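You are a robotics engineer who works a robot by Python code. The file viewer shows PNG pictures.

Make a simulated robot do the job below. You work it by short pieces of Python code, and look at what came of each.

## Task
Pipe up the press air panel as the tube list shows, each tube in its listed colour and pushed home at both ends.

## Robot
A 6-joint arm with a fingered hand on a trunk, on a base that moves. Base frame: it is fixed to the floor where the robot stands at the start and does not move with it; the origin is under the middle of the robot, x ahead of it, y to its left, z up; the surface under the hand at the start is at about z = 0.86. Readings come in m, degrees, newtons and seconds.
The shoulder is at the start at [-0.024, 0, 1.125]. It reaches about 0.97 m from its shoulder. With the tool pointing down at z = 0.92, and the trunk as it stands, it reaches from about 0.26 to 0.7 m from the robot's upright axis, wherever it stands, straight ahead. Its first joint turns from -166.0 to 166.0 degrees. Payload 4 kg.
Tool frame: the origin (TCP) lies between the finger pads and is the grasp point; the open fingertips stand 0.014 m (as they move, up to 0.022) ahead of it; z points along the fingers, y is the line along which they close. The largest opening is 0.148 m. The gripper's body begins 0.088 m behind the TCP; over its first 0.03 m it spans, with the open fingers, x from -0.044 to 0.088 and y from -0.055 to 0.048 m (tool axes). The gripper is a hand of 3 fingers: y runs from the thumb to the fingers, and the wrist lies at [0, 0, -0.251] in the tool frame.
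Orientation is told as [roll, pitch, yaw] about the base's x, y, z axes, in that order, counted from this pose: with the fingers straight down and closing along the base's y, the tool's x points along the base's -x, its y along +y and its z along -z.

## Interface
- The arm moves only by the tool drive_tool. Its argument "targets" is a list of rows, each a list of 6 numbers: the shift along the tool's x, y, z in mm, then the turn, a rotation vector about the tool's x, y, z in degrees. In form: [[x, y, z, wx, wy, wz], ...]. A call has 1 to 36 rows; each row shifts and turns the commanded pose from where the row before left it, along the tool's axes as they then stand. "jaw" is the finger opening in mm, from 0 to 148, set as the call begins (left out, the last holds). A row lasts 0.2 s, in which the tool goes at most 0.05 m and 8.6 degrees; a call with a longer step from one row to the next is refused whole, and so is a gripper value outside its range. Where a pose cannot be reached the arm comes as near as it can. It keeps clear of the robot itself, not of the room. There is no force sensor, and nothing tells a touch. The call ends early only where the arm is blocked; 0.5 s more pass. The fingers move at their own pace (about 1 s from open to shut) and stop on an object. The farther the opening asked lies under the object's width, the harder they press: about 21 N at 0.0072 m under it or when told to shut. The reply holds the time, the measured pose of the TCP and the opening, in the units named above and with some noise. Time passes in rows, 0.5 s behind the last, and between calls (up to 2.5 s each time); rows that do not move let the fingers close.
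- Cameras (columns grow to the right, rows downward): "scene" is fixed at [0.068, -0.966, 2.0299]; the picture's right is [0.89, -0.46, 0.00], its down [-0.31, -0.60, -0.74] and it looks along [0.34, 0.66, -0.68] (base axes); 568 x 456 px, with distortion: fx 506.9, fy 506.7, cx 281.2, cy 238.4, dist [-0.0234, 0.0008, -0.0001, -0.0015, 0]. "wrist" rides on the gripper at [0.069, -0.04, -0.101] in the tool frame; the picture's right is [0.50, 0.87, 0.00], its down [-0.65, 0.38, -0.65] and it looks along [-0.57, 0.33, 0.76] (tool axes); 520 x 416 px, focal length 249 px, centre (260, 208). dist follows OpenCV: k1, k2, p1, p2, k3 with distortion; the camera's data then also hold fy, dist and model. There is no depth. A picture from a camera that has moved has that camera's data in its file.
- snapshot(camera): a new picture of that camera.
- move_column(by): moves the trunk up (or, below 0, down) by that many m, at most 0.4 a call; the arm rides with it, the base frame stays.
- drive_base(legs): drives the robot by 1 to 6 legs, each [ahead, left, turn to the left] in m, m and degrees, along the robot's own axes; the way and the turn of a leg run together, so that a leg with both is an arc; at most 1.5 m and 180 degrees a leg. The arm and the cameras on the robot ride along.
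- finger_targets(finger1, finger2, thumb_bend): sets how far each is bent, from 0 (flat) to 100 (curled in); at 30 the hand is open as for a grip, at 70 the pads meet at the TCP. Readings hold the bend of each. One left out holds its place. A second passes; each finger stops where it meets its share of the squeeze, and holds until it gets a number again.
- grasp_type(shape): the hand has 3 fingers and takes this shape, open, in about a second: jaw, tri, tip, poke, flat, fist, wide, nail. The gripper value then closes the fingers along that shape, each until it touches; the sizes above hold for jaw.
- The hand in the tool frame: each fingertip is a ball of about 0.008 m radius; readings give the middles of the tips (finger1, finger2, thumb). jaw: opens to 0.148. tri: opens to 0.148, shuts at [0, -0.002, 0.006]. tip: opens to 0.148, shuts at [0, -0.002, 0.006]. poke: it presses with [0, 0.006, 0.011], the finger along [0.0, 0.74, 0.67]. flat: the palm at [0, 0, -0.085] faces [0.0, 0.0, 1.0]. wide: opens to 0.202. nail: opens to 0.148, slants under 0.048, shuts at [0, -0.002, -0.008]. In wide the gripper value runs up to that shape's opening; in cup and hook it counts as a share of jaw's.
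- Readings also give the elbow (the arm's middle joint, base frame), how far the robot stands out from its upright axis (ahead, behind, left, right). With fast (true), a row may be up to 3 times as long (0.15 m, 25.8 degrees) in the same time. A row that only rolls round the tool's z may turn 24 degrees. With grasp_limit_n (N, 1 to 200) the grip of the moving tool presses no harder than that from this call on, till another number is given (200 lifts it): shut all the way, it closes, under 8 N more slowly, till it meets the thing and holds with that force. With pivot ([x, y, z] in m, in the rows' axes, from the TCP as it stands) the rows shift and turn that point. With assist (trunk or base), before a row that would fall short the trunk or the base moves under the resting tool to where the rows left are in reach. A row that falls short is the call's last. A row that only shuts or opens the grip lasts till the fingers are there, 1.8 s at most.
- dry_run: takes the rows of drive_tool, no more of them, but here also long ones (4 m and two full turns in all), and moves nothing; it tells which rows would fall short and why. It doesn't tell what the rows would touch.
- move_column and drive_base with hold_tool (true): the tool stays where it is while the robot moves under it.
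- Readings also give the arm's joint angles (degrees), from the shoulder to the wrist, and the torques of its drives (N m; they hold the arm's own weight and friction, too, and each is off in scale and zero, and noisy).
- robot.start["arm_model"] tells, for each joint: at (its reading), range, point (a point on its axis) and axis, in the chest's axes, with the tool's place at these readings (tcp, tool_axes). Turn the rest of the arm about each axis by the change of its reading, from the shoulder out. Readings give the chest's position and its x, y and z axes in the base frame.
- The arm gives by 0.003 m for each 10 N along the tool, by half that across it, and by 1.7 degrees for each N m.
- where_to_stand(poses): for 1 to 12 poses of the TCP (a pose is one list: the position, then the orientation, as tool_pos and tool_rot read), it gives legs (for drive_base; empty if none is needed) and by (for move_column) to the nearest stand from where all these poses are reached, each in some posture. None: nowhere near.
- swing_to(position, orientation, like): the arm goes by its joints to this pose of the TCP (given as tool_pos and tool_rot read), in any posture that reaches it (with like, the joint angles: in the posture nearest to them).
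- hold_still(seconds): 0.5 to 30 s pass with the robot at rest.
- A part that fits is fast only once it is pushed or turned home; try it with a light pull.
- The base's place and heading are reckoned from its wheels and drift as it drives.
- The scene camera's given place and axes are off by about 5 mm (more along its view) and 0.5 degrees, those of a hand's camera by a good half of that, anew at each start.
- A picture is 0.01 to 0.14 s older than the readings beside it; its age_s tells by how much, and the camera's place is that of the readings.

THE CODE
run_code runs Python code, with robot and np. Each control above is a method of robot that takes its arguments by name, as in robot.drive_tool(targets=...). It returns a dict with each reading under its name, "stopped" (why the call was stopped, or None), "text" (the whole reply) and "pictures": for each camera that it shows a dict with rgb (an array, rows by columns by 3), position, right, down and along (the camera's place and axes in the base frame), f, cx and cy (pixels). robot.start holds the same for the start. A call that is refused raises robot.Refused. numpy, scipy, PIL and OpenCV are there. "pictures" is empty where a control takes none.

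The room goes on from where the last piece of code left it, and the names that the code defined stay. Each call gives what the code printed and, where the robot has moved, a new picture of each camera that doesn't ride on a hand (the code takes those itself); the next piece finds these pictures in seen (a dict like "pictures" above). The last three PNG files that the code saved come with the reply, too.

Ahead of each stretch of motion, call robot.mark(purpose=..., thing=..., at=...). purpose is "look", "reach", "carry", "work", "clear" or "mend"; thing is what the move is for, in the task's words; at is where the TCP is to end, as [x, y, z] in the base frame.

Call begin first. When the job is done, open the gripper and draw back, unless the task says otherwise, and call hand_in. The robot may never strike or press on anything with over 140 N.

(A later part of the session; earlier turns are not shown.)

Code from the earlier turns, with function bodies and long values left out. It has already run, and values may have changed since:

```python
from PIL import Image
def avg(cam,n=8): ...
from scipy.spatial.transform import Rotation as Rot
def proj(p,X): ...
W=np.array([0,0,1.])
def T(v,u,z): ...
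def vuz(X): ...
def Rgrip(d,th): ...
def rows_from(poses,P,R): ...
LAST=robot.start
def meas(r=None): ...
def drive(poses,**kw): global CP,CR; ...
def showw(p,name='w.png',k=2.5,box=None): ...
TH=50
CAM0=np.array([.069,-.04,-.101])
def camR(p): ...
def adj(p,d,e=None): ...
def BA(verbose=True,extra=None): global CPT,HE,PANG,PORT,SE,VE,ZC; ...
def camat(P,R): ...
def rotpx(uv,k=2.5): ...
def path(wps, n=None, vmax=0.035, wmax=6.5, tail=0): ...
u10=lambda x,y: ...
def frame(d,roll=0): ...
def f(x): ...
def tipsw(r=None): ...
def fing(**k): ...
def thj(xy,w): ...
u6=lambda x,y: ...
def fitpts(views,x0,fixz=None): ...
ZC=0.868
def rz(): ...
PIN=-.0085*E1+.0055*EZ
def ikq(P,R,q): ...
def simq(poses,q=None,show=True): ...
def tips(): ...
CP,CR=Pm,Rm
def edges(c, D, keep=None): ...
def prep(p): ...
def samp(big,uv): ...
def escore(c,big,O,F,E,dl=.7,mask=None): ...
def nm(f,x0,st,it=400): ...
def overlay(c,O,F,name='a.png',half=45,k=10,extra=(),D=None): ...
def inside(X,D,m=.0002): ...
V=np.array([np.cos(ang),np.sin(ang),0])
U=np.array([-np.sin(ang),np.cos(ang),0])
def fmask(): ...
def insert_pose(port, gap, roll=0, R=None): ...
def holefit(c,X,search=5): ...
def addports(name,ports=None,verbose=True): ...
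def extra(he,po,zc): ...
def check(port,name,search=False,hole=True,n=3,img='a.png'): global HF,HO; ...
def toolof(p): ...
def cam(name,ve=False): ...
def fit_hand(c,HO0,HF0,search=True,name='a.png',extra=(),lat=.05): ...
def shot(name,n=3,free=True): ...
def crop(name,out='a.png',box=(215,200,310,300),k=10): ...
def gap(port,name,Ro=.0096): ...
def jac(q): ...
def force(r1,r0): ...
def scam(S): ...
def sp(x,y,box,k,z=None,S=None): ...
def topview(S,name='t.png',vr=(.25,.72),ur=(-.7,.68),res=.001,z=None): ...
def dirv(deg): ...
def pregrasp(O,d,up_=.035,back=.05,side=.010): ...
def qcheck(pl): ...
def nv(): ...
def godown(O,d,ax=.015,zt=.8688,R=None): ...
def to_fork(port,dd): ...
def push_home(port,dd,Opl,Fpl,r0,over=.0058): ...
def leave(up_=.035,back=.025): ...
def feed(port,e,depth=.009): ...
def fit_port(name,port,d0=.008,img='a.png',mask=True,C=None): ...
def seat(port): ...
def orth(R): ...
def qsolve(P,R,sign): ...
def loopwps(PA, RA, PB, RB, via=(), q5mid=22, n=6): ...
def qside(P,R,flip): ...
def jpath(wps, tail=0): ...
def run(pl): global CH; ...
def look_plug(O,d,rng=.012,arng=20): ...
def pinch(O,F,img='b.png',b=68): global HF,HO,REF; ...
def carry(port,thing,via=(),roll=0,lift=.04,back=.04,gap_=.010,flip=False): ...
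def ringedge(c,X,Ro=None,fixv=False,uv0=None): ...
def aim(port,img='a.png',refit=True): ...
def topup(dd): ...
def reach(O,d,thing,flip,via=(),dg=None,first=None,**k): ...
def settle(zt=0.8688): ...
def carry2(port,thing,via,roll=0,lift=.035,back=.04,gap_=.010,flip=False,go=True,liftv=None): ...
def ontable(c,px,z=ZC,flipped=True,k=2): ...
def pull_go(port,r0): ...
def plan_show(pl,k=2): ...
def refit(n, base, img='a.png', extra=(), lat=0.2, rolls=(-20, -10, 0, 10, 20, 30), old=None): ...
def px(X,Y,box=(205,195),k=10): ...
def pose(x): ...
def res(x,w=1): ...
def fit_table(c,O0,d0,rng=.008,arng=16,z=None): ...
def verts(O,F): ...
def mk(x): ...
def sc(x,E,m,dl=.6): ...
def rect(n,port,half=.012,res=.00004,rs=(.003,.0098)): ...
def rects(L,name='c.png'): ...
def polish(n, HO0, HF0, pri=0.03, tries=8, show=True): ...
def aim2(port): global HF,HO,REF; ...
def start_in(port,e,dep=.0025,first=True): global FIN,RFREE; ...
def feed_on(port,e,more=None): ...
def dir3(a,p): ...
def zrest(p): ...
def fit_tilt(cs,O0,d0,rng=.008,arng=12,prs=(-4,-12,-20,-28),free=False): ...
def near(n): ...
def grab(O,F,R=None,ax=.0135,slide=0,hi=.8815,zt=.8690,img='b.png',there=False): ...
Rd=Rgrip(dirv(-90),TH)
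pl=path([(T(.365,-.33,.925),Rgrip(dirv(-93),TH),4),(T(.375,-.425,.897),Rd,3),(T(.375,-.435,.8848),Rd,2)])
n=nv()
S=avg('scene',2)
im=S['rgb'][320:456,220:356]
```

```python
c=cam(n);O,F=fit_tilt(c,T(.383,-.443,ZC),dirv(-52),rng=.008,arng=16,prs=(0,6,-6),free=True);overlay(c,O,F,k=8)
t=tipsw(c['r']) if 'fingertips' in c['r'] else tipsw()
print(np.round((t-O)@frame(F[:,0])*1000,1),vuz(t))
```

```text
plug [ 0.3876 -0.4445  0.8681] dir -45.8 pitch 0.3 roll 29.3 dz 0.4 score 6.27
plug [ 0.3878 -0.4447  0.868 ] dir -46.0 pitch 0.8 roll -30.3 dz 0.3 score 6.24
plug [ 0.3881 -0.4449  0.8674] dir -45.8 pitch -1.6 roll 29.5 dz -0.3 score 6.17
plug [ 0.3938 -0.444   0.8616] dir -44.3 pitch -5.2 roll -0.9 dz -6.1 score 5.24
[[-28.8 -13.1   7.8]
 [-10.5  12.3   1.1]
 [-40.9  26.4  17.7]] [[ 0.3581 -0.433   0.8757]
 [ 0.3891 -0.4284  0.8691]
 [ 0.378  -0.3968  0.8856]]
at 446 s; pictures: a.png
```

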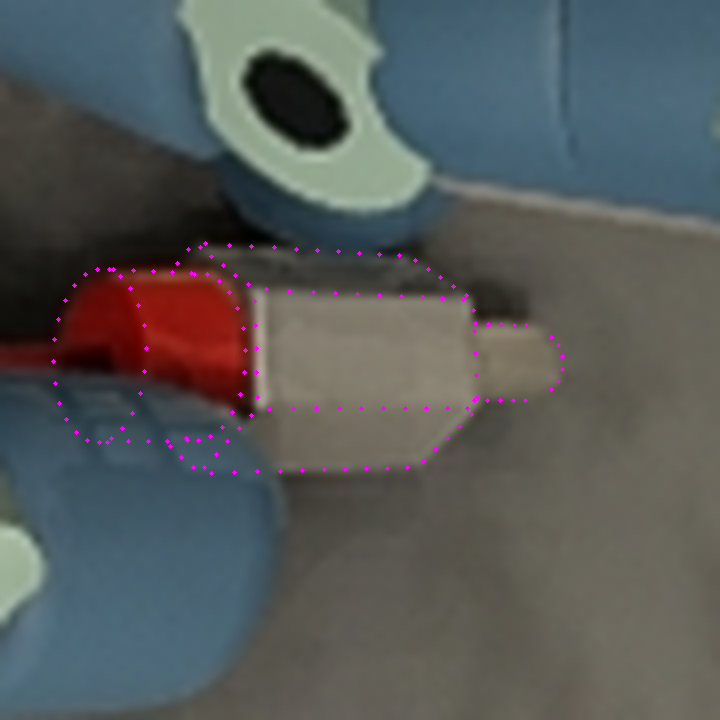

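```python
d=dirv(-38);Oc=O-.010*F[:,0]+.010*d;Oc[2]=ZC;Rg=Rgrip(d,TH);Pg=Oc-.0130*d-Rg@PIN;Pg[2]=.8815
print(vuz(Pg),np.round(qside(Pg,Rg,0)),vuz(Pg-.251*Rg[:,2]),vuz(Pg+Rg@CAM0))
pl=path([(CP+.0035*W,CR,1),(Pg+.0045*W,Rg,5)]);plan_show(pl)
t=robot.dry_run(targets=rows_from(pl,CP,CR))['text'];print(t);assert t.startswith('every row')
robot.mark(purpose='mend',thing='red tube hanging over the table edge: pinch its plug anew',at=[float(x) for x in Pg])
drive(pl);tips()
grab(Oc,frame(d),ax=.013,there=True,zt=.8693)
```

```text
[ 0.3792 -0.4363  0.8815] [ 39.  38.   0. 122. 158.  38.  13.] [ 0.2277 -0.3179  1.0428] [ 0.2961 -0.4588  0.9771]
[ 0.375 -0.435  0.887] wrist [ 0.375 -0.243  1.048] cam [ 0.306 -0.383  0.982] dir -90 pitch 0
[ 0.376 -0.435  0.888] wrist [ 0.353 -0.244  1.049] cam [ 0.301 -0.392  0.984] dir -83 pitch 0
[ 0.377 -0.435  0.887] wrist [ 0.313 -0.254  1.049] cam [ 0.294 -0.41   0.983] dir -71 pitch 0
[ 0.378 -0.436  0.887] wrist [ 0.274 -0.274  1.048] cam [ 0.292 -0.429  0.982] dir -57 pitch 0
[ 0.379 -0.436  0.886] wrist [ 0.245 -0.298  1.048] cam [ 0.293 -0.447  0.982] dir -46 pitch 0
[ 0.379 -0.436  0.886] wrist [ 0.228 -0.318  1.047] cam [ 0.296 -0.459  0.982] dir -38 pitch 0
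[ 0.379 -0.436  0.886] wrist [ 0.228 -0.318  1.047] cam [ 0.296 -0.459  0.982] dir -38 pitch 0
would fall short: row 8, 9, 10, 11 (row 8: joint 4 at its end (1 is at the shoulder); short by 0.001 m and 6.0 degrees; another posture of the arm reaches the last pose; with assist the robot looks for a place from which the rows are in reach)
fingertips at the last pose, as now bent (base frame): [[0.454, -0.355, 0.876], [0.47, -0.324, 0.869], [0.429, -0.331, 0.885]]
Traceback (most recent call last):
  File "code200", line 4, in <module>
    t=robot.dry_run(targets=rows_from(pl,CP,CR))['text'];print(t);assert t.startswith('every row')
                                                                         ~~~~~~~~~~~~^^^^^^^^^^^^^
AssertionError
at 449 s; pictures: scene
```

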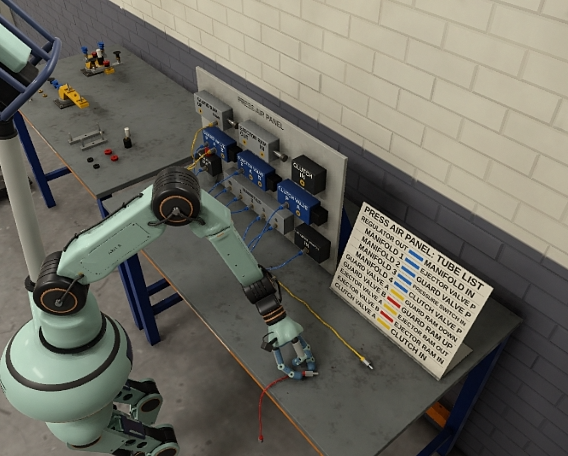

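```python
n=nv();shot(n,1,free=False);c=cam(n);O,F=fit_tilt(c,O,F[:,0],rng=.003,arng=4,prs=(0,),free=False)
for hd in (-64,-62,-60,-58,-56):
    d=dirv(hd);Rg=Rgrip(d,TH);Pg=O-.011*F[:,0]-Rg@PIN;Pg[2]=.8815;print(hd,np.round(qside(Pg,Rg,0)))
d=dirv(-60);Rg=Rgrip(d,TH);Oc=O-.011*F[:,0]+.011*d;Oc[2]=ZC;Pg=Oc-.011*d-Rg@PIN;Pg[2]=.8815
pl=path([(CP+.0035*W,CR,1),(Pg+.0045*W,Rg,4)]);plan_show(pl)
t=robot.dry_run(targets=rows_from(pl+[(Pg-.004*W,Rg)],CP,CR))['text'];print(t);assert t.startswith('every row')
assert np.linalg.norm(O-T(.3876,-.4445,ZC))<.003
robot.mark(purpose='mend',thing='red tube hanging over the table edge: pinch its plug anew',at=[float(x) for x in Pg])
drive(pl);tips()
grab(Oc,frame(d),ax=.011,there=True,zt=.8693)
```

```text
plug [ 0.3902 -0.4519  0.8671] dir -44.5 pitch 0.1 roll -13.6 dz -0.6 score 6.29
plug [ 0.3886 -0.4429  0.8676] dir -45.9 pitch -1.6 roll -9.4 dz -0.1 score 4.23
plug [ 0.3897 -0.4445  0.8678] dir -45.3 pitch -5.2 roll 23.2 dz 0.1 score 4.22
-64 [  28.   38.    0.  119. -151.   34.   -6.]
-62 [  29.   38.    0.  119. -155.   34.   -5.]
-60 [  30.   38.    0.  119. -159.   34.   -3.]
-58 [  31.   38.    0.  120. -163.   34.   -1.]
-56 [  31.   38.    0.  120. -167.   34.    1.]
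[ 0.375 -0.435  0.887] wrist [ 0.375 -0.243  1.048] cam [ 0.306 -0.384  0.982] dir -90 pitch 0
[ 0.377 -0.438  0.888] wrist [ 0.349 -0.248  1.049] cam [ 0.301 -0.397  0.983] dir -81 pitch 0
[ 0.381 -0.442  0.887] wrist [ 0.311 -0.263  1.048] cam [ 0.298 -0.419  0.982] dir -69 pitch 0
[ 0.383 -0.445  0.886] wrist [ 0.287 -0.279  1.047] cam [ 0.297 -0.435  0.982] dir -60 pitch 0
[ 0.383 -0.445  0.886] wrist [ 0.287 -0.279  1.047] cam [ 0.297 -0.435  0.982] dir -60 pitch 0
every row is in reach
fingertips at the last pose, as now bent (base frame): [[0.453, -0.367, 0.866], [0.473, -0.344, 0.861], [0.443, -0.327, 0.876]]
Traceback (most recent call last):
  File "code201", line 7, in <module>
    assert np.linalg.norm(O-T(.3876,-.4445,ZC))<.003
           ^^^^^^^^^^^^^^^^^^^^^^^^^^^^^^^^^^^^^^^^^
AssertionError
at 453 s; pictures: scene
```

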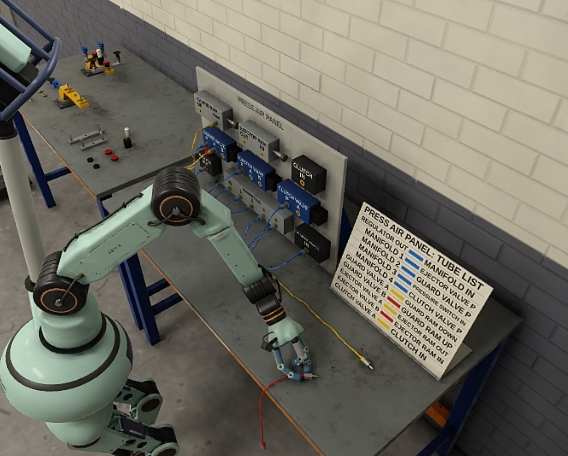

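```python
n=nv();shot(n,1,free=False);c=cam(n);showw(c,k=2);O,F=fit_tilt(c,O,F[:,0],rng=.008,arng=8,prs=(0,),free=False);overlay(c,O,F,k=8)
t=tipsw(c['r']);print(np.round((t-O)@frame(F[:,0])*1000,1),vuz(t))
```

```text
plug [ 0.3899 -0.4517  0.8673] dir -44.1 pitch 2.4 roll -13.9 dz -0.4 score 6.57
plug [ 0.39   -0.4517  0.8675] dir -44.4 pitch -0.1 roll -13.4 dz -0.2 score 6.51
plug [ 0.39   -0.4516  0.8673] dir -44.6 pitch 1.3 roll 20.6 dz -0.4 score 5.89
[[-35.5  -8.7  10. ]
 [-16.8  16.1   2.6]
 [-46.   31.1  20.3]] [[ 0.3581 -0.433   0.8757]
 [ 0.3891 -0.4284  0.8691]
 [ 0.378  -0.3968  0.8856]]
at 455 s; pictures: w.png, a.png
```

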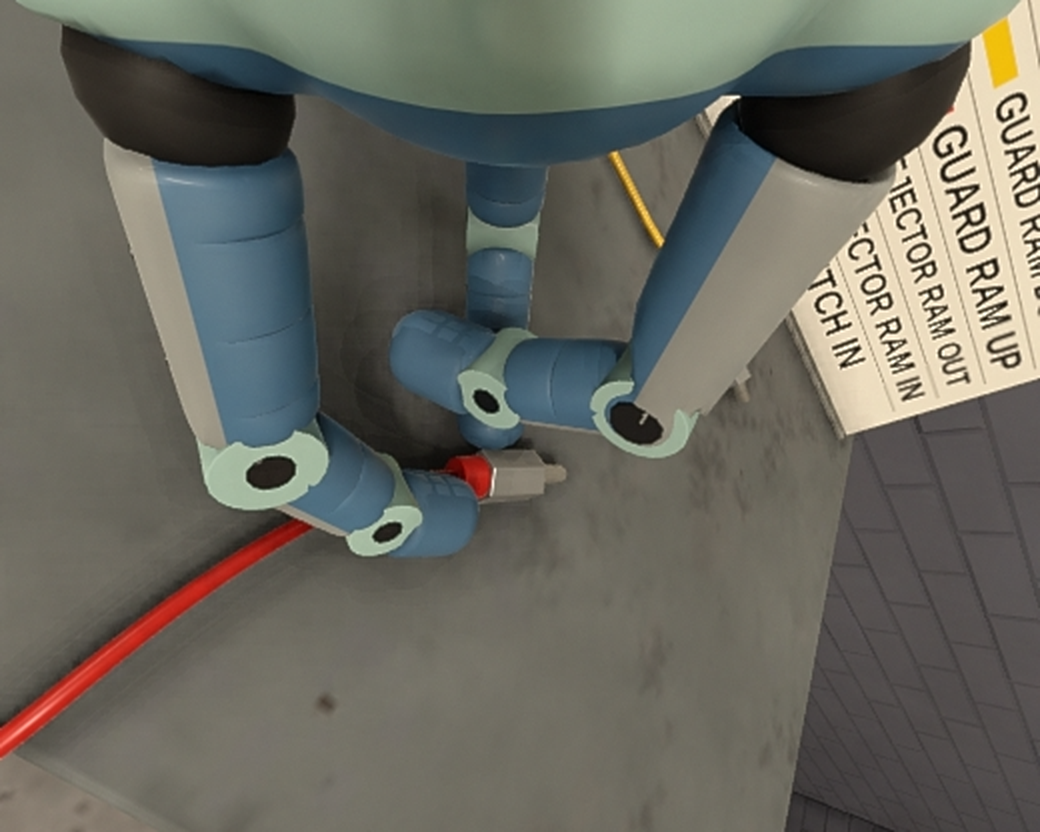

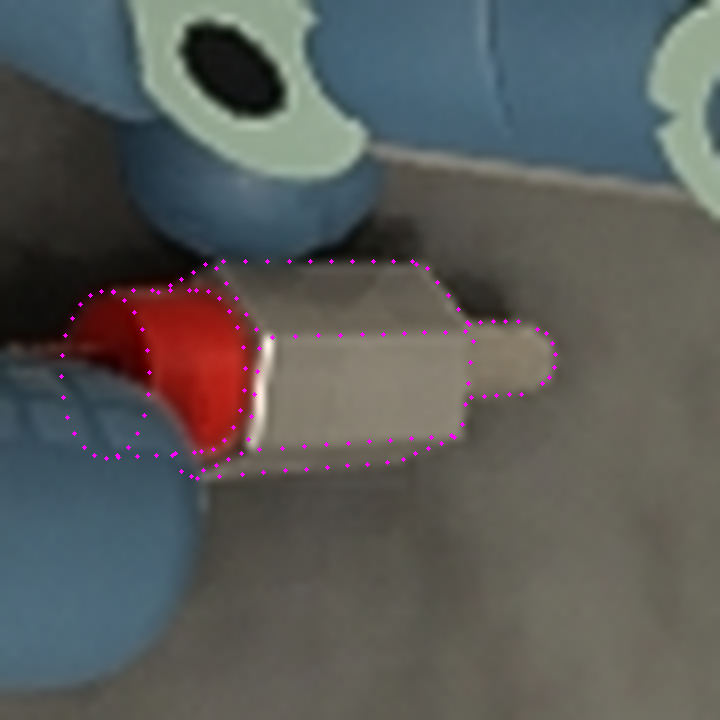

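```python
d=dirv(-60);Rg=Rgrip(d,TH);Oc=O-.0115*F[:,0]+.0115*d;Oc[2]=ZC;Pg=Oc-.0115*d-Rg@PIN;Pg[2]=.8815
pl=path([(CP+.004*W,CR,1),(Pg+.0045*W,Rg,4)])
robot.mark(purpose='mend',thing='red tube hanging over the table edge: pinch its plug anew',at=[float(x) for x in Pg])
drive(pl);tips()
grab(Oc,frame(dirv(-52)),R=Rg,ax=.0115,there=True,zt=.8693)
```

```text
t 457.5 stop None tcp [ 0.3834 -0.4426  0.8883] err mm [1.1 2.2 2.3] deg [-0.1   0.17  0.01] q [  29.7   37.1  119.9 -158.5   33.3   -3.3] tq [  1.64 -18.45  -3.87  -0.02   0.94   0.11] bend [62.0, 64.0, 97.0] op 0.0265
tips [[-12.0, 19.4, 7.1], [-18.8, -11.0, 6.9], [-25.0, -0.3, -27.3]] world [[0.3654, -0.4504, 0.8746], [0.3894, -0.4313, 0.8694], [0.3651, -0.4105, 0.8867]]
wrist [ 0.2849 -0.2792  1.0428] cam [ 0.2954 -0.4355  0.9771] q [  30.   38.    0.  120. -159.   34.   -2.]
t 458.7 stop None tcp [ 0.3802 -0.4444  0.8843] err mm [-0.8  1.3  2.8] deg [-0.14  0.04 -0.09] q [  29.9   37.7  119.9 -159.4   33.9   -2.5] tq [  2.11 -15.88  -2.07   0.15   0.25   0.08] bend [61.0, 65.0, 96.0] op 0.0272
open [[-15.9, -19.5, 2.8], [-13.2, 10.5, 1.4]]
t 460.1 stop None tcp [ 0.3802 -0.4452  0.8835] err mm [-0.8  0.5  2. ] deg [-0.14  0.04 -0.09] q [  30.    37.9  119.9 -159.3   34.    -2.6] tq [  1.5  -18.84  -3.54   0.07   0.74   0.08] bend [61.0, 67.0, 97.0] op 0.0282
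tips [[-9.0, 21.9, 6.7], [-12.6, -7.7, 6.4], [-25.0, -0.3, -27.3]] world [[0.3608, -0.4556, 0.8723], [0.3852, -0.4386, 0.8697], [0.362, -0.413, 0.8818]]
tips z 0.8714 need -2.1 sink -0.8
t 461.2 stop None tcp [ 0.38   -0.4452  0.883 ] err mm [-1.   0.5  2.3] deg [-0.19  0.12 -0.09] q [  30.    38.   119.9 -159.3   34.1   -2.5] tq [  1.16 -17.77  -3.25   0.08   0.6    0.12] bend [65.0, 64.0, 96.0] op 0.0235
settled [[-15.7, -11.6, 3.7], [-10.5, 16.5, 4.4]]
t 462.6 stop None tcp [ 0.3802 -0.4452  0.8822] err mm [-0.8  0.5  1.5] deg [-0.14  0.04 -0.09] q [  30.    38.   119.9 -159.4   34.2   -2.5] tq [  1.27 -18.08  -2.62  -0.02   0.25   0.09] bend [65.0, 66.0, 96.0] op 0.0266
tips [[-7.4, 12.7, 6.9], [-13.2, -11.3, 5.3], [-25.4, 0.5, -27.9]] world [[0.3694, -0.452, 0.8721], [0.3877, -0.4358, 0.8687], [0.3609, -0.4128, 0.8806]]
tip distance 24.7
held: score 4.74 pitch up -14.2 yaw left 5.4 roll -5.6; pinch in plug frame [-11.8  -0.2  -0.4] tip(tool) [ 1.1 -1.9 28.9] spread [1.8, 0.7, 2.2, 1.9]
at 463 s; pictures: scene, b.png
```

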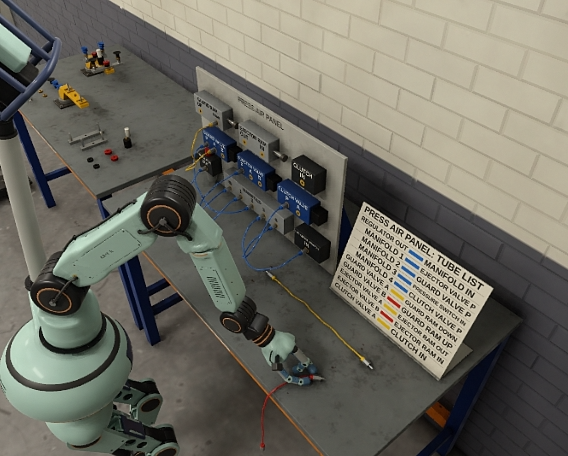

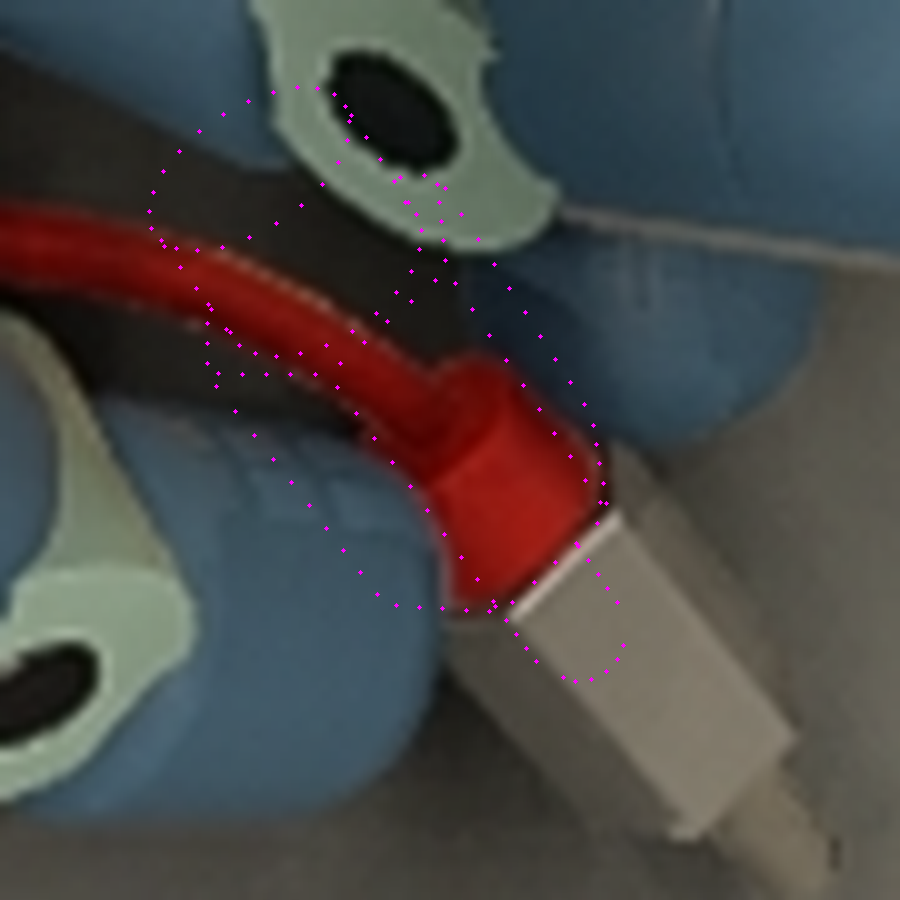

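```python
n=nv();shot(n,1,free=False);c=cam(n);showw(c,k=2)
O,F=fit_tilt(c,T(.392,-.466,ZC),dirv(-58),rng=.008,arng=12,prs=(0,),free=False);overlay(c,O,F,k=8)
print(np.round((tipsw()-O)@frame(F[:,0])*1000,1))
```

```text
plug [ 0.3856 -0.4565  0.8672] dir -60.4 pitch -0.1 roll -22.2 dz -0.5 score 4.62
plug [ 0.3954 -0.4623  0.8675] dir -64.4 pitch 5.1 roll -10.3 dz -0.2 score 4.50
plug [ 0.3867 -0.4592  0.8675] dir -66.9 pitch -1.1 roll 2.5 dz -0.2 score 4.44
[[-11.9 -11.9   4.9]
 [-16.9  12.1   1.4]
 [-50.2   0.1  13.3]]
at 466 s; pictures: w.png, a.png
```

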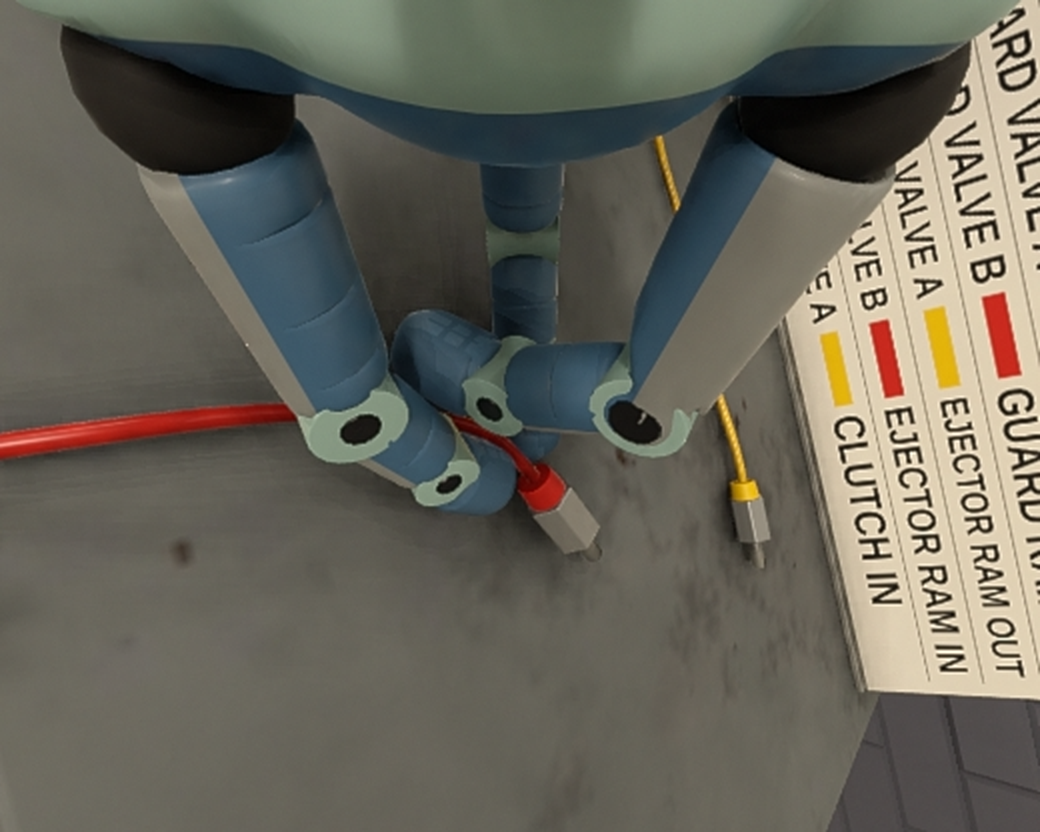

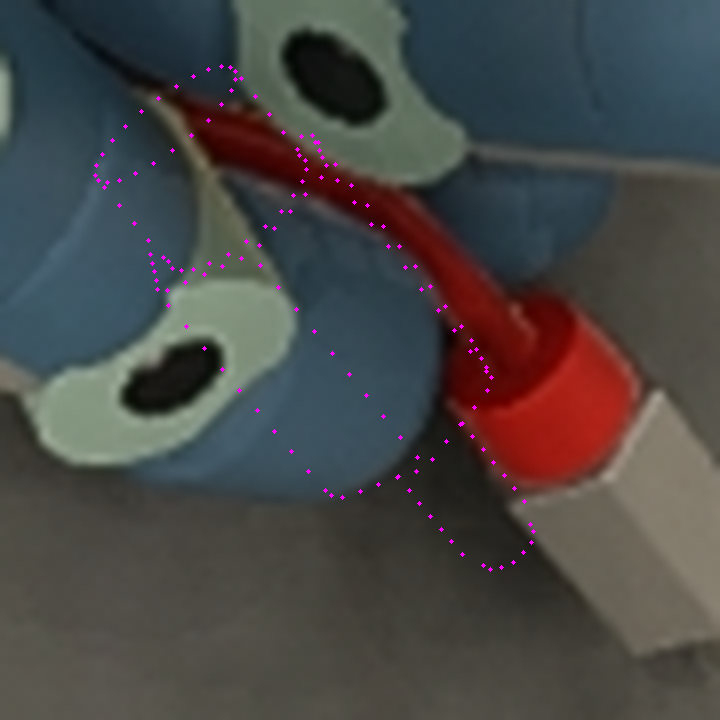

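```python
r=robot.snapshot(camera='wrist');print({k:r[k] for k in r if k not in('pictures','text')})
n=nv();shot(n,1,free=False);c=cam(n)
O,F=fit_tilt(c,T(.397,-.476,ZC),dirv(-60),rng=.008,arng=12,prs=(0,),free=False);overlay(c,O,F,k=6)
```

```text
{'stopped': None, 'taken': ''}
plug [ 0.4064 -0.4733  0.8679] dir -61.8 pitch 0.1 roll -22.4 dz 0.2 score 5.06
plug [ 0.4065 -0.4733  0.8677] dir -61.7 pitch -0.0 roll 37.2 dz -0.0 score 4.91
plug [ 0.3968 -0.4664  0.8679] dir -63.5 pitch 3.0 roll -10.3 dz 0.2 score 4.43
at 469 s; pictures: a.png
```

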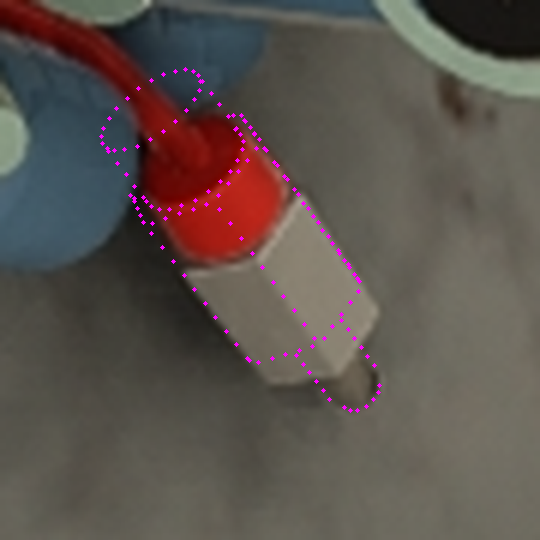

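```python
O,F=fit_tilt(c,T(.400,-.470,ZC),dirv(-58),rng=.008,arng=16,prs=(-12,-20,-28,-36),free=False);overlay(c,O,F,k=6)
print(vuz(O-.028*F[:,0]),vuz(CP),vuz(meas()[0]))
```

```text
plug [ 0.4086 -0.476   0.8671] dir -54.5 pitch -10.6 roll -19.9 dz -0.5 score 6.79
plug [ 0.408  -0.4758  0.8675] dir -54.6 pitch -10.8 roll 40.4 dz -0.0 score 6.78
plug [ 0.4081 -0.4758  0.8675] dir -54.4 pitch -10.8 roll -20.1 dz -0.1 score 6.75
plug [ 0.407  -0.4727  0.8671] dir -48.2 pitch -17.9 roll 41.9 dz -0.3 score 5.99
[ 0.3926 -0.4536  0.8722] [ 0.381  -0.4457  0.8807] [ 0.3802 -0.4452  0.8822]
at 469 s; pictures: a.png
```

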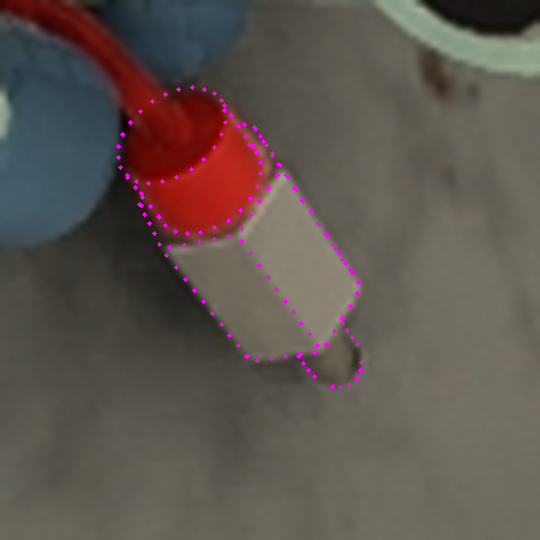

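```python
drive([(CP+.003*W+.002*d,CR),(CP+.0065*W+.004*d,CR)]);tips()
fing(finger1=61,finger2=61)
n=nv();shot(n,1);c=cam(n);showw(c,k=2)
O,F=fit_table(c,O,dirv(-45),.012,24);overlay(c,O,F,k=6);print(np.round((tipsw()-O)@frame(F[:,0])*1000,1))
```

```text
t 472.5 stop None tcp [ 0.3824 -0.4489  0.8864] err mm [-0.5  0.3 -0.8] deg [-0.14  0.04 -0.09] q [  30.1   37.5  119.3 -159.    33.1   -3.1] tq [  1.1  -19.01  -3.7   -0.01   1.1    0.09] bend [69.0, 66.0, 95.0] op 0.0277
tips [[-8.5, 3.1, 8.8], [-5.6, -13.1, 8.2], [-24.3, 0.0, -30.8]] world [[0.3804, -0.4516, 0.8742], [0.3951, -0.4447, 0.8768], [0.3629, -0.4149, 0.8875]]
t 473.8 stop None tcp [ 0.3825 -0.4488  0.8863] err mm [-0.5  0.4 -0.9] deg [-0.14  0.04 -0.09] q [  30.1   37.5  119.3 -159.    33.1   -3.1] tq [  1.25 -19.15  -3.71   0.07   0.93   0.04] bend [61.0, 61.0, 95.0] op 0.0279
tips [[-12.8, 20.7, 6.9], [-12.6, -20.5, 6.1], [-25.4, 0.8, -28.3]] world [[0.363, -0.4566, 0.8721], [0.3985, -0.4356, 0.8727], [0.3628, -0.4162, 0.885]]
plug [ 0.4008 -0.4719  0.8677] dir -37.9 roll 19.5 score 4.77
[[-39.2 -11.2   4.4]
 [-24.1  27.1   5. ]
 [-64.2  20.5  17.3]]
at 474 s; pictures: scene, w.png, a.png
```

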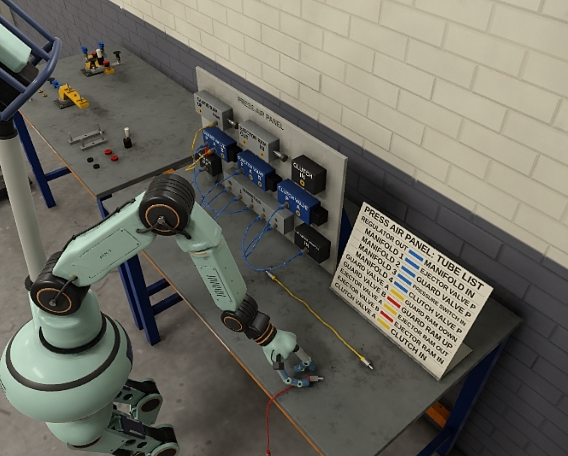

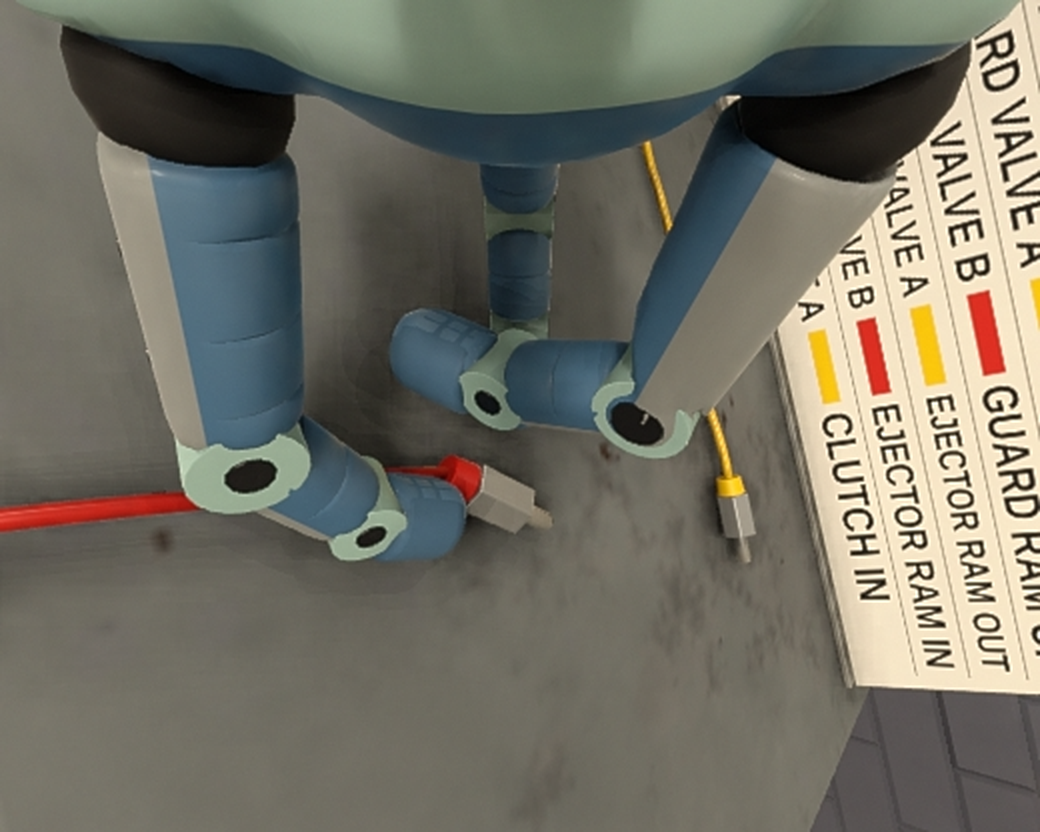

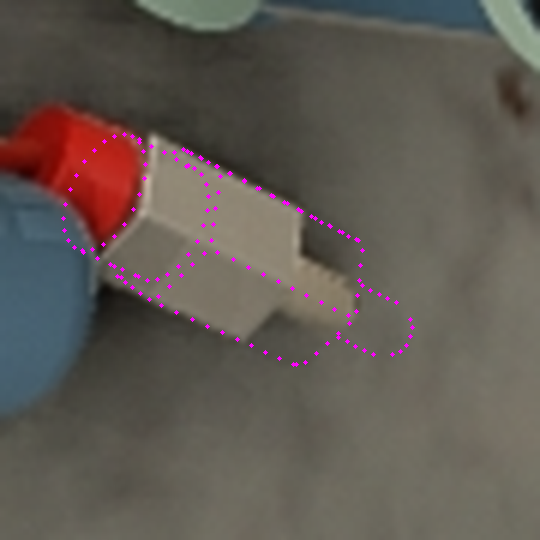

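```python
n0=n;n=nv();shot(n,1);c=cam(n);showw(c,k=2)
O1,F1=fit_table(cam(n0),T(.393,-.466,ZC),dirv(-38),.008,12)
O,F=fit_table(c,T(.391,-.464,ZC),dirv(-36),.012,16);overlay(c,O,F,k=6);print(np.round((tipsw()-O)@frame(F[:,0])*1000,1))
```

```text
plug [ 0.3939 -0.4665  0.8677] dir -37.6 roll 18.7 score 6.62
plug [ 0.3937 -0.4664  0.8677] dir -37.9 roll -39.6 score 6.54
[[-30.3 -11.1   4.4]
 [-15.2  27.2   5. ]
 [-55.2  20.6  17.3]]
at 477 s; pictures: w.png, a.png
```

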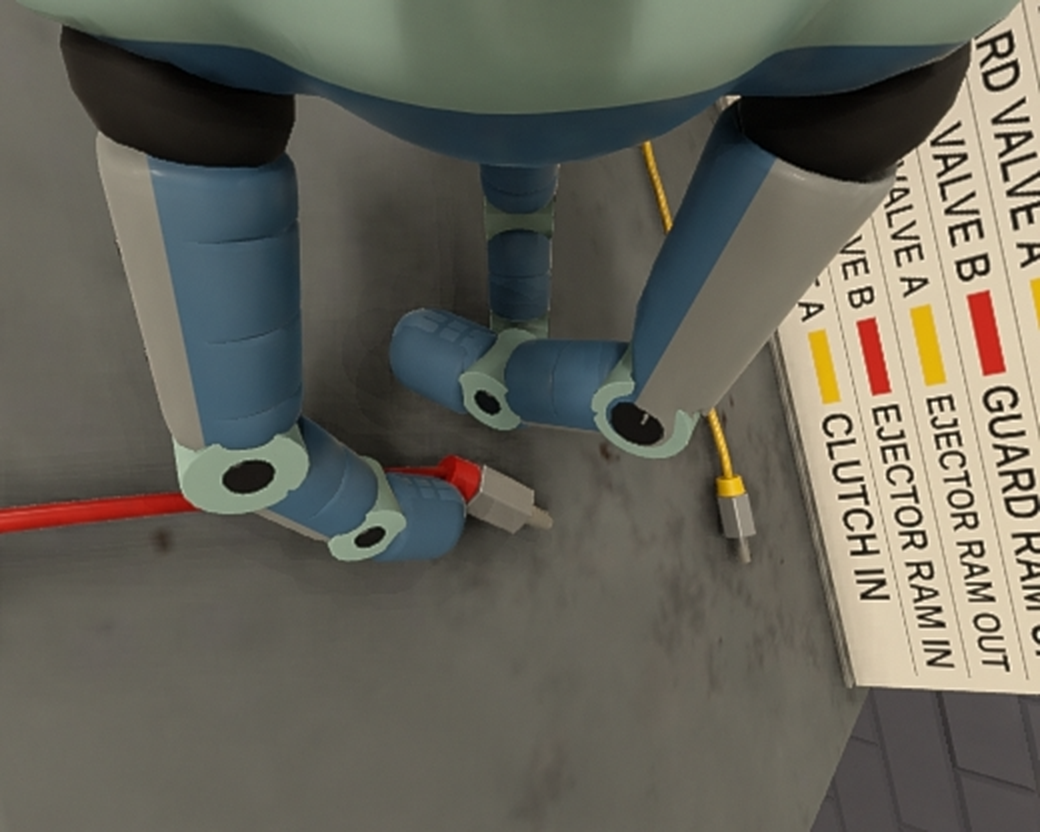

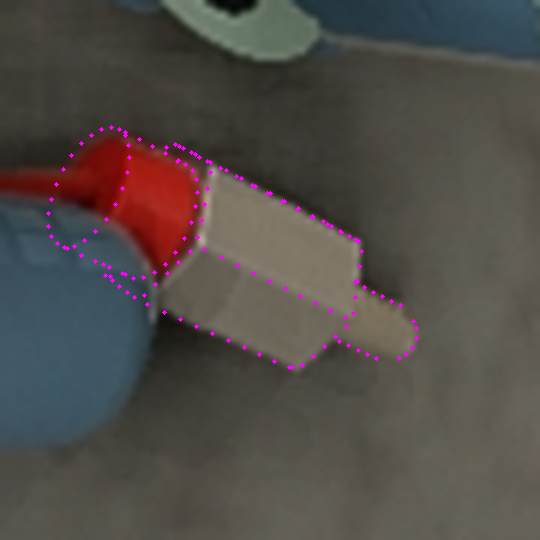

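```python
Fp=frame(F[:,0]);Rg=Rgrip(dirv(-59.5),TH);t1=np.array(LAST['fingertips'][0])
Pg=O+Fp@[-.0195,-.0140,0]-Rg@t1;Pg[2]=.8828
print(vuz(Pg),np.round(qside(Pg,Rg,0),1),np.round((Pg+Rg@np.array(LAST['fingertips'][1])-O)@Fp*1000,1))
Pm=CP+.5*(Pg-CP)-.001*Fp[:,1]
drive([(CP+.15*(Pg-CP)-.0005*Fp[:,1],CR),(Pm,Rg),(CP+.85*(Pg-CP),Rg),(Pg,Rg)]);print('open',np.round((tipsw()[:2]-O)@Fp*1000,1).tolist());z1=meas()[0][2]
fing(finger1=65,finger2=65)
zm=np.mean([z1,meas()[0][2]]);t=np.mean(LAST['fingertips'][:2],0);z=zm+(CR@t)[2];dz=min(0,max(-.005,.8696-z));sk=min(0,zm+dz-.0009-CP[2]);print('tips z',round(z,4),'need',round(dz*1000,1),'sink',round(sk*1000,1))
drive([(CP+.65*sk*W,CR),(CP+sk*W,CR)]);print('settled',np.round((tipsw()[:2]-O)@Fp*1000,1).tolist())
n=nv();shot(n,1);showw(cam(n),k=2)
```

```text
[ 0.3891 -0.4575  0.8828] [  30.5   38.8    0.   117.1 -160.1   32.1   -3. ] [-4.8 24.5  1.5]
t 480.6 stop None tcp [ 0.3892 -0.4575  0.8822] err mm [ 0.1  0.  -0.6] deg [-0.    0.   -0.09] q [  30.6   38.8  117.1 -159.9   32.2   -3.1] tq [  0.94 -19.59  -3.69   0.01   1.03   0.11] bend [61.0, 61.0, 95.0] op 0.0273
open [[-19.7, -15.0, 0.9], [-4.7, 24.6, 0.9]]
t 481.7 stop None tcp [ 0.389  -0.4573  0.8823] err mm [-0.   0.3 -0.5] deg [-0.    0.   -0.09] q [  30.6   38.8  117.1 -159.9   32.2   -3. ] tq [  1.08 -19.44  -3.74   0.04   0.89   0.09] bend [65.0, 65.0, 96.0] op 0.0255
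tips [[-8.2, 15.4, 5.5], [-8.8, -14.7, 6.8], [-25.4, 0.8, -28.3]] world [[0.3752, -0.4641, 0.8725], [0.4015, -0.4494, 0.8712], [0.3691, -0.4249, 0.881]]
tips z 0.8718 need -2.2 sink -3.6
t 482.4 stop None tcp [ 0.3893 -0.4564  0.8794] err mm [0.2 1.1 0.2] deg [-0.05  0.09 -0.09] q [  30.6   39.3  117.  -160.1   32.6   -2.8] tq [  0.9  -19.38  -3.51   0.14   0.87   0.1 ] bend [65.0, 65.0, 96.0] op 0.0255
settled [[-16.3, -8.7, 1.9], [-4.7, 19.0, 0.6]]
at 482 s; pictures: scene, w.png
```

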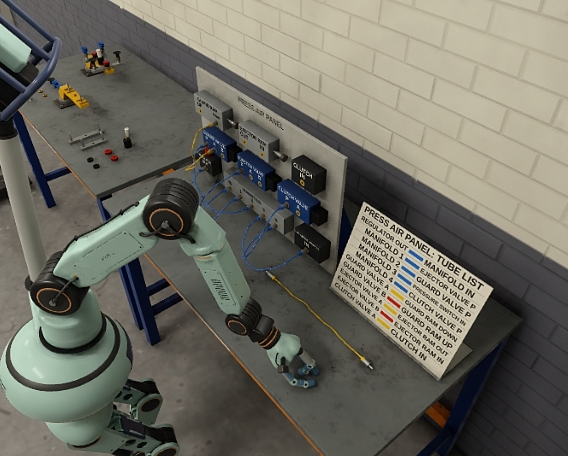

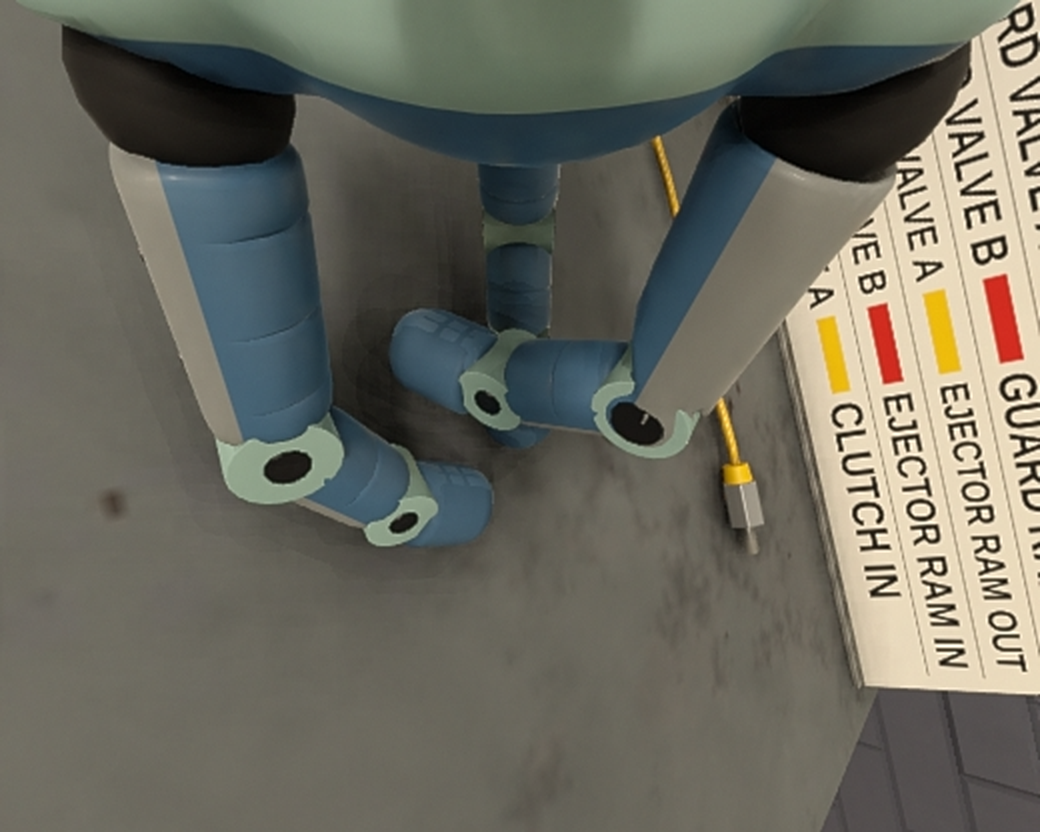

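```python
S=avg('scene',6);Image.fromarray(((S['rgb']/255)**.6*255).clip(0,255).astype(np.uint8)).resize((568*2,456*2),Image.LANCZOS).save('a.png')
cs=scam(S)
for vv,uu in((.2,-.45),(.1,-.45),(0,-.45),(.2,-.2),(.3,-.45),(.1,-.2)): print(vv,uu,np.round(T(vv,uu,0),3),np.round(proj(cs,T(vv,uu,0)[None])))
print(LAST['text']);print(robot.start['text'])
print(V,U,TH)
```

```text
0.2 -0.45 [ 0.29  -0.398  0.   ] [[263. 534.]]
0.1 -0.45 [ 0.192 -0.419  0.   ] [[241. 554.]]
0 -0.45 [ 0.094 -0.44   0.   ] [[217. 574.]]
0.2 -0.2 [ 0.237 -0.154  0.   ] [[224. 480.]]
0.3 -0.45 [ 0.388 -0.377  0.   ] [[284. 516.]]
0.1 -0.2 [ 0.14  -0.175  0.   ] [[202. 497.]]
time: 482.4
tool_pos: [0.4763, -0.3647, 0.8794]
tool_rot: [-50.0, 0.1, 42.5]
opening: 0.0255
shape: fingers
bend: [65.0, 65.0, 96.0]
fingertips: [[0.0154, 0.0082, 0.0055], [-0.0147, 0.0088, 0.0068], [0.0008, 0.0254, -0.0283]]
joint angles: [30.6, 39.3, 0.0, 117.0, -160.1, 32.6, -2.8]
joint torques: [0.9, -19.38, -0.83, -3.51, 0.14, 0.87, 0.1]
elbow: [0.2382, -0.1365, 1.3586]
joints allow a turn about the tool's z of: [170.0, -170.0]
trunk travel left (down, up): [-0.275, 0.042]
robot x, y, heading: [0.001, 0.002, -0.1]
stands out: [0.501, 0.278, 0.349, 0.39]
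chest position: [-0.0549, -0.0008, 1.1295]
chest axes: [[0.9912, 0.0, -0.1322], [0.0, 1.0, 0.0], [0.1322, 0.0, 0.9912]]
time: 0.0
tool_pos: [0.3295, 0.1025, 1.3411]
tool_rot: [0.1, 0.0, -0.1]
opening: 0.1479
shape: jaw
bend: [30.0, 30.0, 30.0]
fingertips: [[0.071, 0.0411, 0.0056], [-0.0713, 0.0408, 0.0062], [0.0001, -0.0818, 0.0061]]
joint angles: [-19.3, -7.9, 0.0, 81.6, -2.5, 99.1, -71.2]
joint torques: [-0.24, -8.77, -1.03, -7.07, 0.1, 0.13, 0.12]
elbow: [0.0109, -0.0077, 1.5001]
trunk travel left (down, up): [-0.275, 0.042]
robot x, y, heading: [0.001, 0.002, -0.1]
stands out: [0.413, 0.278, 0.349, 0.26]
chest position: [-0.0545, 0.0002, 1.1298]
chest axes: [[0.9912, 0.0, -0.1322], [0.0, 1.0, 0.0], [0.1322, 0.0, 0.9912]]
[0.9778 0.2095 0.    ] [-0.2095  0.9778  0.    ] 50
at 482 s; pictures: a.png
```

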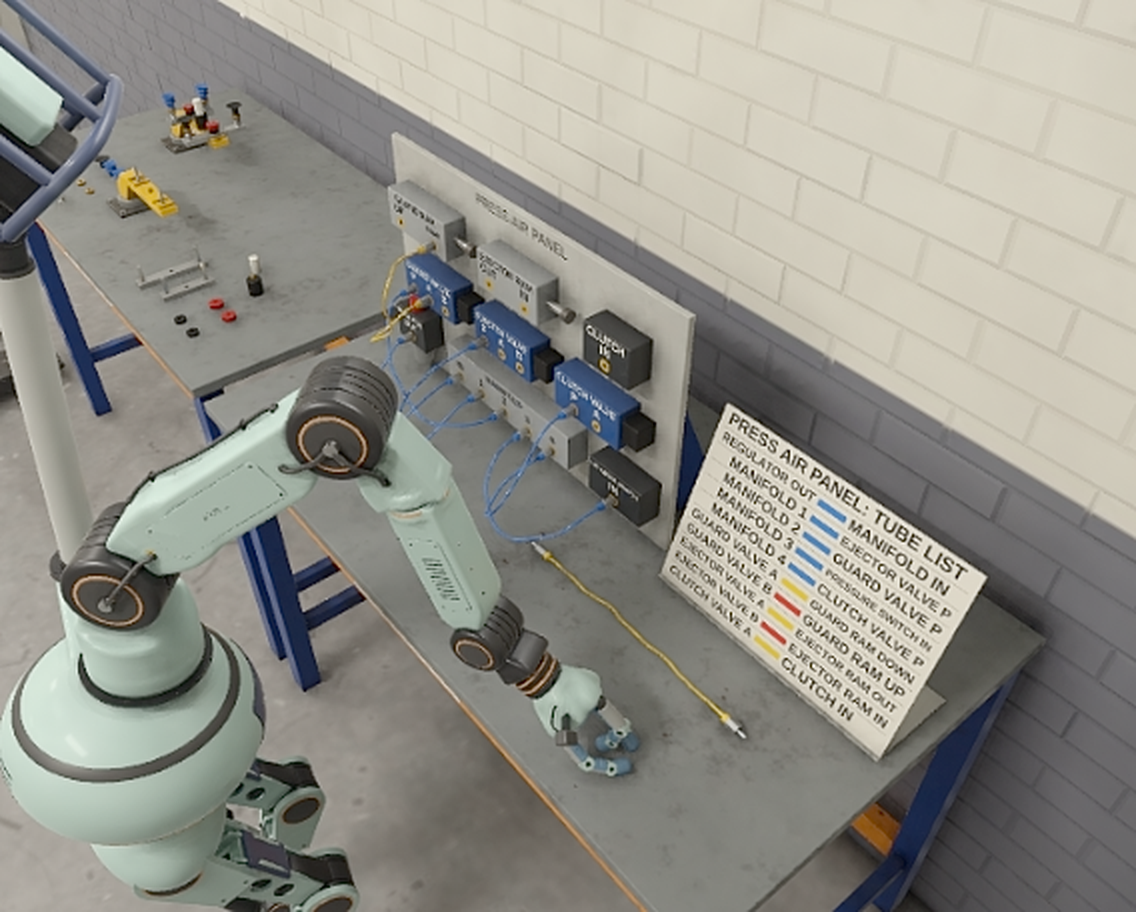

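```python
R_down=np.diag([-1,1,-1.])
def rpy(R): return [float(x) for x in Rot.from_matrix(R@R_down.T).as_euler('xyz',degrees=True)]
print(rpy(CR))
am=robot.start['arm_model'];print(am)
for z in (.02,):
  for th in (0,20,35,50):
    for hd in (-90,-50,0,-140):
        P=T(.2,-.45,z);R=Rgrip(dirv(hd),th)
        try: r=robot.where_to_stand(poses=[[*map(float,P),*rpy(R)]]);print(z,th,hd,r['text'].replace('\n',' | ')[:200])
        except Exception as ex: print(z,th,hd,'ERR',ex)
```

```text
[-50.0, 1.2722218725854067e-14, 42.59305188844751]
{'at': [-19.31, -7.95, 0.0, 81.61, -2.52, 99.12, -71.19], 'range': [[-164.0, 164.0], [-84.0, 118.0], [0.0, 0.0], [2.0, 147.0], [-164.0, 164.0], [-115.0, 115.0], [-172.0, 172.0]], 'point': [[0.03, 0.0, -0.1675], [0.03, 0.0, 0.0], [0.0153, -0.0051, 0.1112], [0.0167, -0.0047, 0.3761], [0.1067, 0.0269, 0.4437], [0.3196, 0.1014, 0.5098], [0.3289, 0.1015, 0.4404]], 'axis': [[0.0, 0.0, -1.0], [-0.3306, 0.9438, 0.0], [0.0, 0.0, 0.0], [-0.3306, 0.9438, 0.0], [0.9056, 0.3173, 0.2814], [-0.3187, 0.9469, -0.0421], [0.1328, 0.0006, -0.9911]], 'slides': [False, False, False, False, False, False, False], 'tcp': [0.3529, 0.1016, 0.2613], 'tool_axes': [[-0.9911, 0.001, -0.1328], [0.001, 1.0, 0.0007], [0.1328, 0.0006, -0.9911]]}
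0.02 0 -90 legs: None | by: None
0.02 0 -50 legs: None | by: None
0.02 0 0 legs: None | by: None
0.02 0 -140 legs: None | by: None
0.02 20 -90 legs: None | by: None
0.02 20 -50 legs: None | by: None
0.02 20 0 legs: None | by: None
0.02 20 -140 legs: None | by: None
0.02 35 -90 legs: None | by: None
0.02 35 -50 legs: None | by: None
0.02 35 0 legs: None | by: None
0.02 35 -140 legs: None | by: None
0.02 50 -90 legs: None | by: None
0.02 50 -50 legs: None | by: None
0.02 50 0 legs: None | by: None
0.02 50 -140 legs: None | by: None
at 482 s; pictures: scene
```

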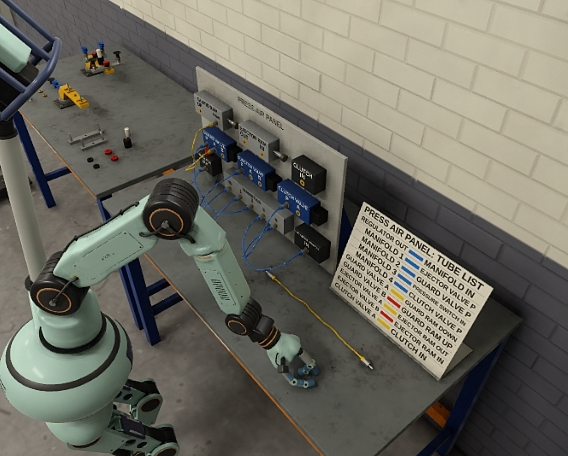

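```python
def wts(P,R):
    r=robot.where_to_stand(poses=[[*map(float,P),*rpy(R)]]);return r.get('legs'),r.get('by')
for z in (.5,.3,.2,.15,.1,.06,.04):
    print(z,[wts(T(.2,-.45,z),Rgrip(dirv(hd),th)) for th,hd in((0,-90),(0,0),(15,110),(15,-70))])
p=np.array(am['point']);print(np.linalg.norm(p[3]-p[1]),np.linalg.norm(p[5]-p[3]),np.linalg.norm(np.array(am['tcp'])-p[5]))
```

```text
0.5 [([], -0.1), ([], -0.1), ([[0.075, -0.075, 0.0]], -0.1), ([], -0.1)]
0.3 [([[0.075, -0.075, 0.0]], -0.2), ([[0.075, -0.075, 0.0]], -0.2), ([[0.15, -0.075, 0.0]], -0.2), ([], -0.2)]
0.2 [([[0.075, -0.15, 0.0]], -0.2), ([[0.075, -0.15, 0.0]], -0.2), ([[0.15, -0.225, 0.0]], -0.2), ([[0.15, -0.075, 0.0]], -0.2)]
0.15 [([[0.225, -0.15, 0.0]], -0.2), ([[0.225, -0.15, 0.0]], -0.2), ([[0.3, -0.225, 0.0], [0.0, 0.0, 15.0]], -0.2), ([[0.15, -0.15, 0.0]], -0.2)]
0.1 [([[0.15, -0.15, 0.0]], -0.2), ([[0.075, -0.15, 0.0]], -0.2), ([[0.15, -0.15, 0.0]], -0.2), ([[0.15, -0.15, 0.0]], -0.2)]
0.06 [([[0.075, -0.6, 0.0]], -0.2), (None, None), (None, None), ([[0.075, -0.15, 0.0], [0.0, 0.0, -30.0]], -0.2)]
0.04 [(None, None), (None, None), (None, None), (None, None)]
0.3763644377461824 0.3476798958812546 0.2507213193966561
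at 482 s; pictures: scene
```

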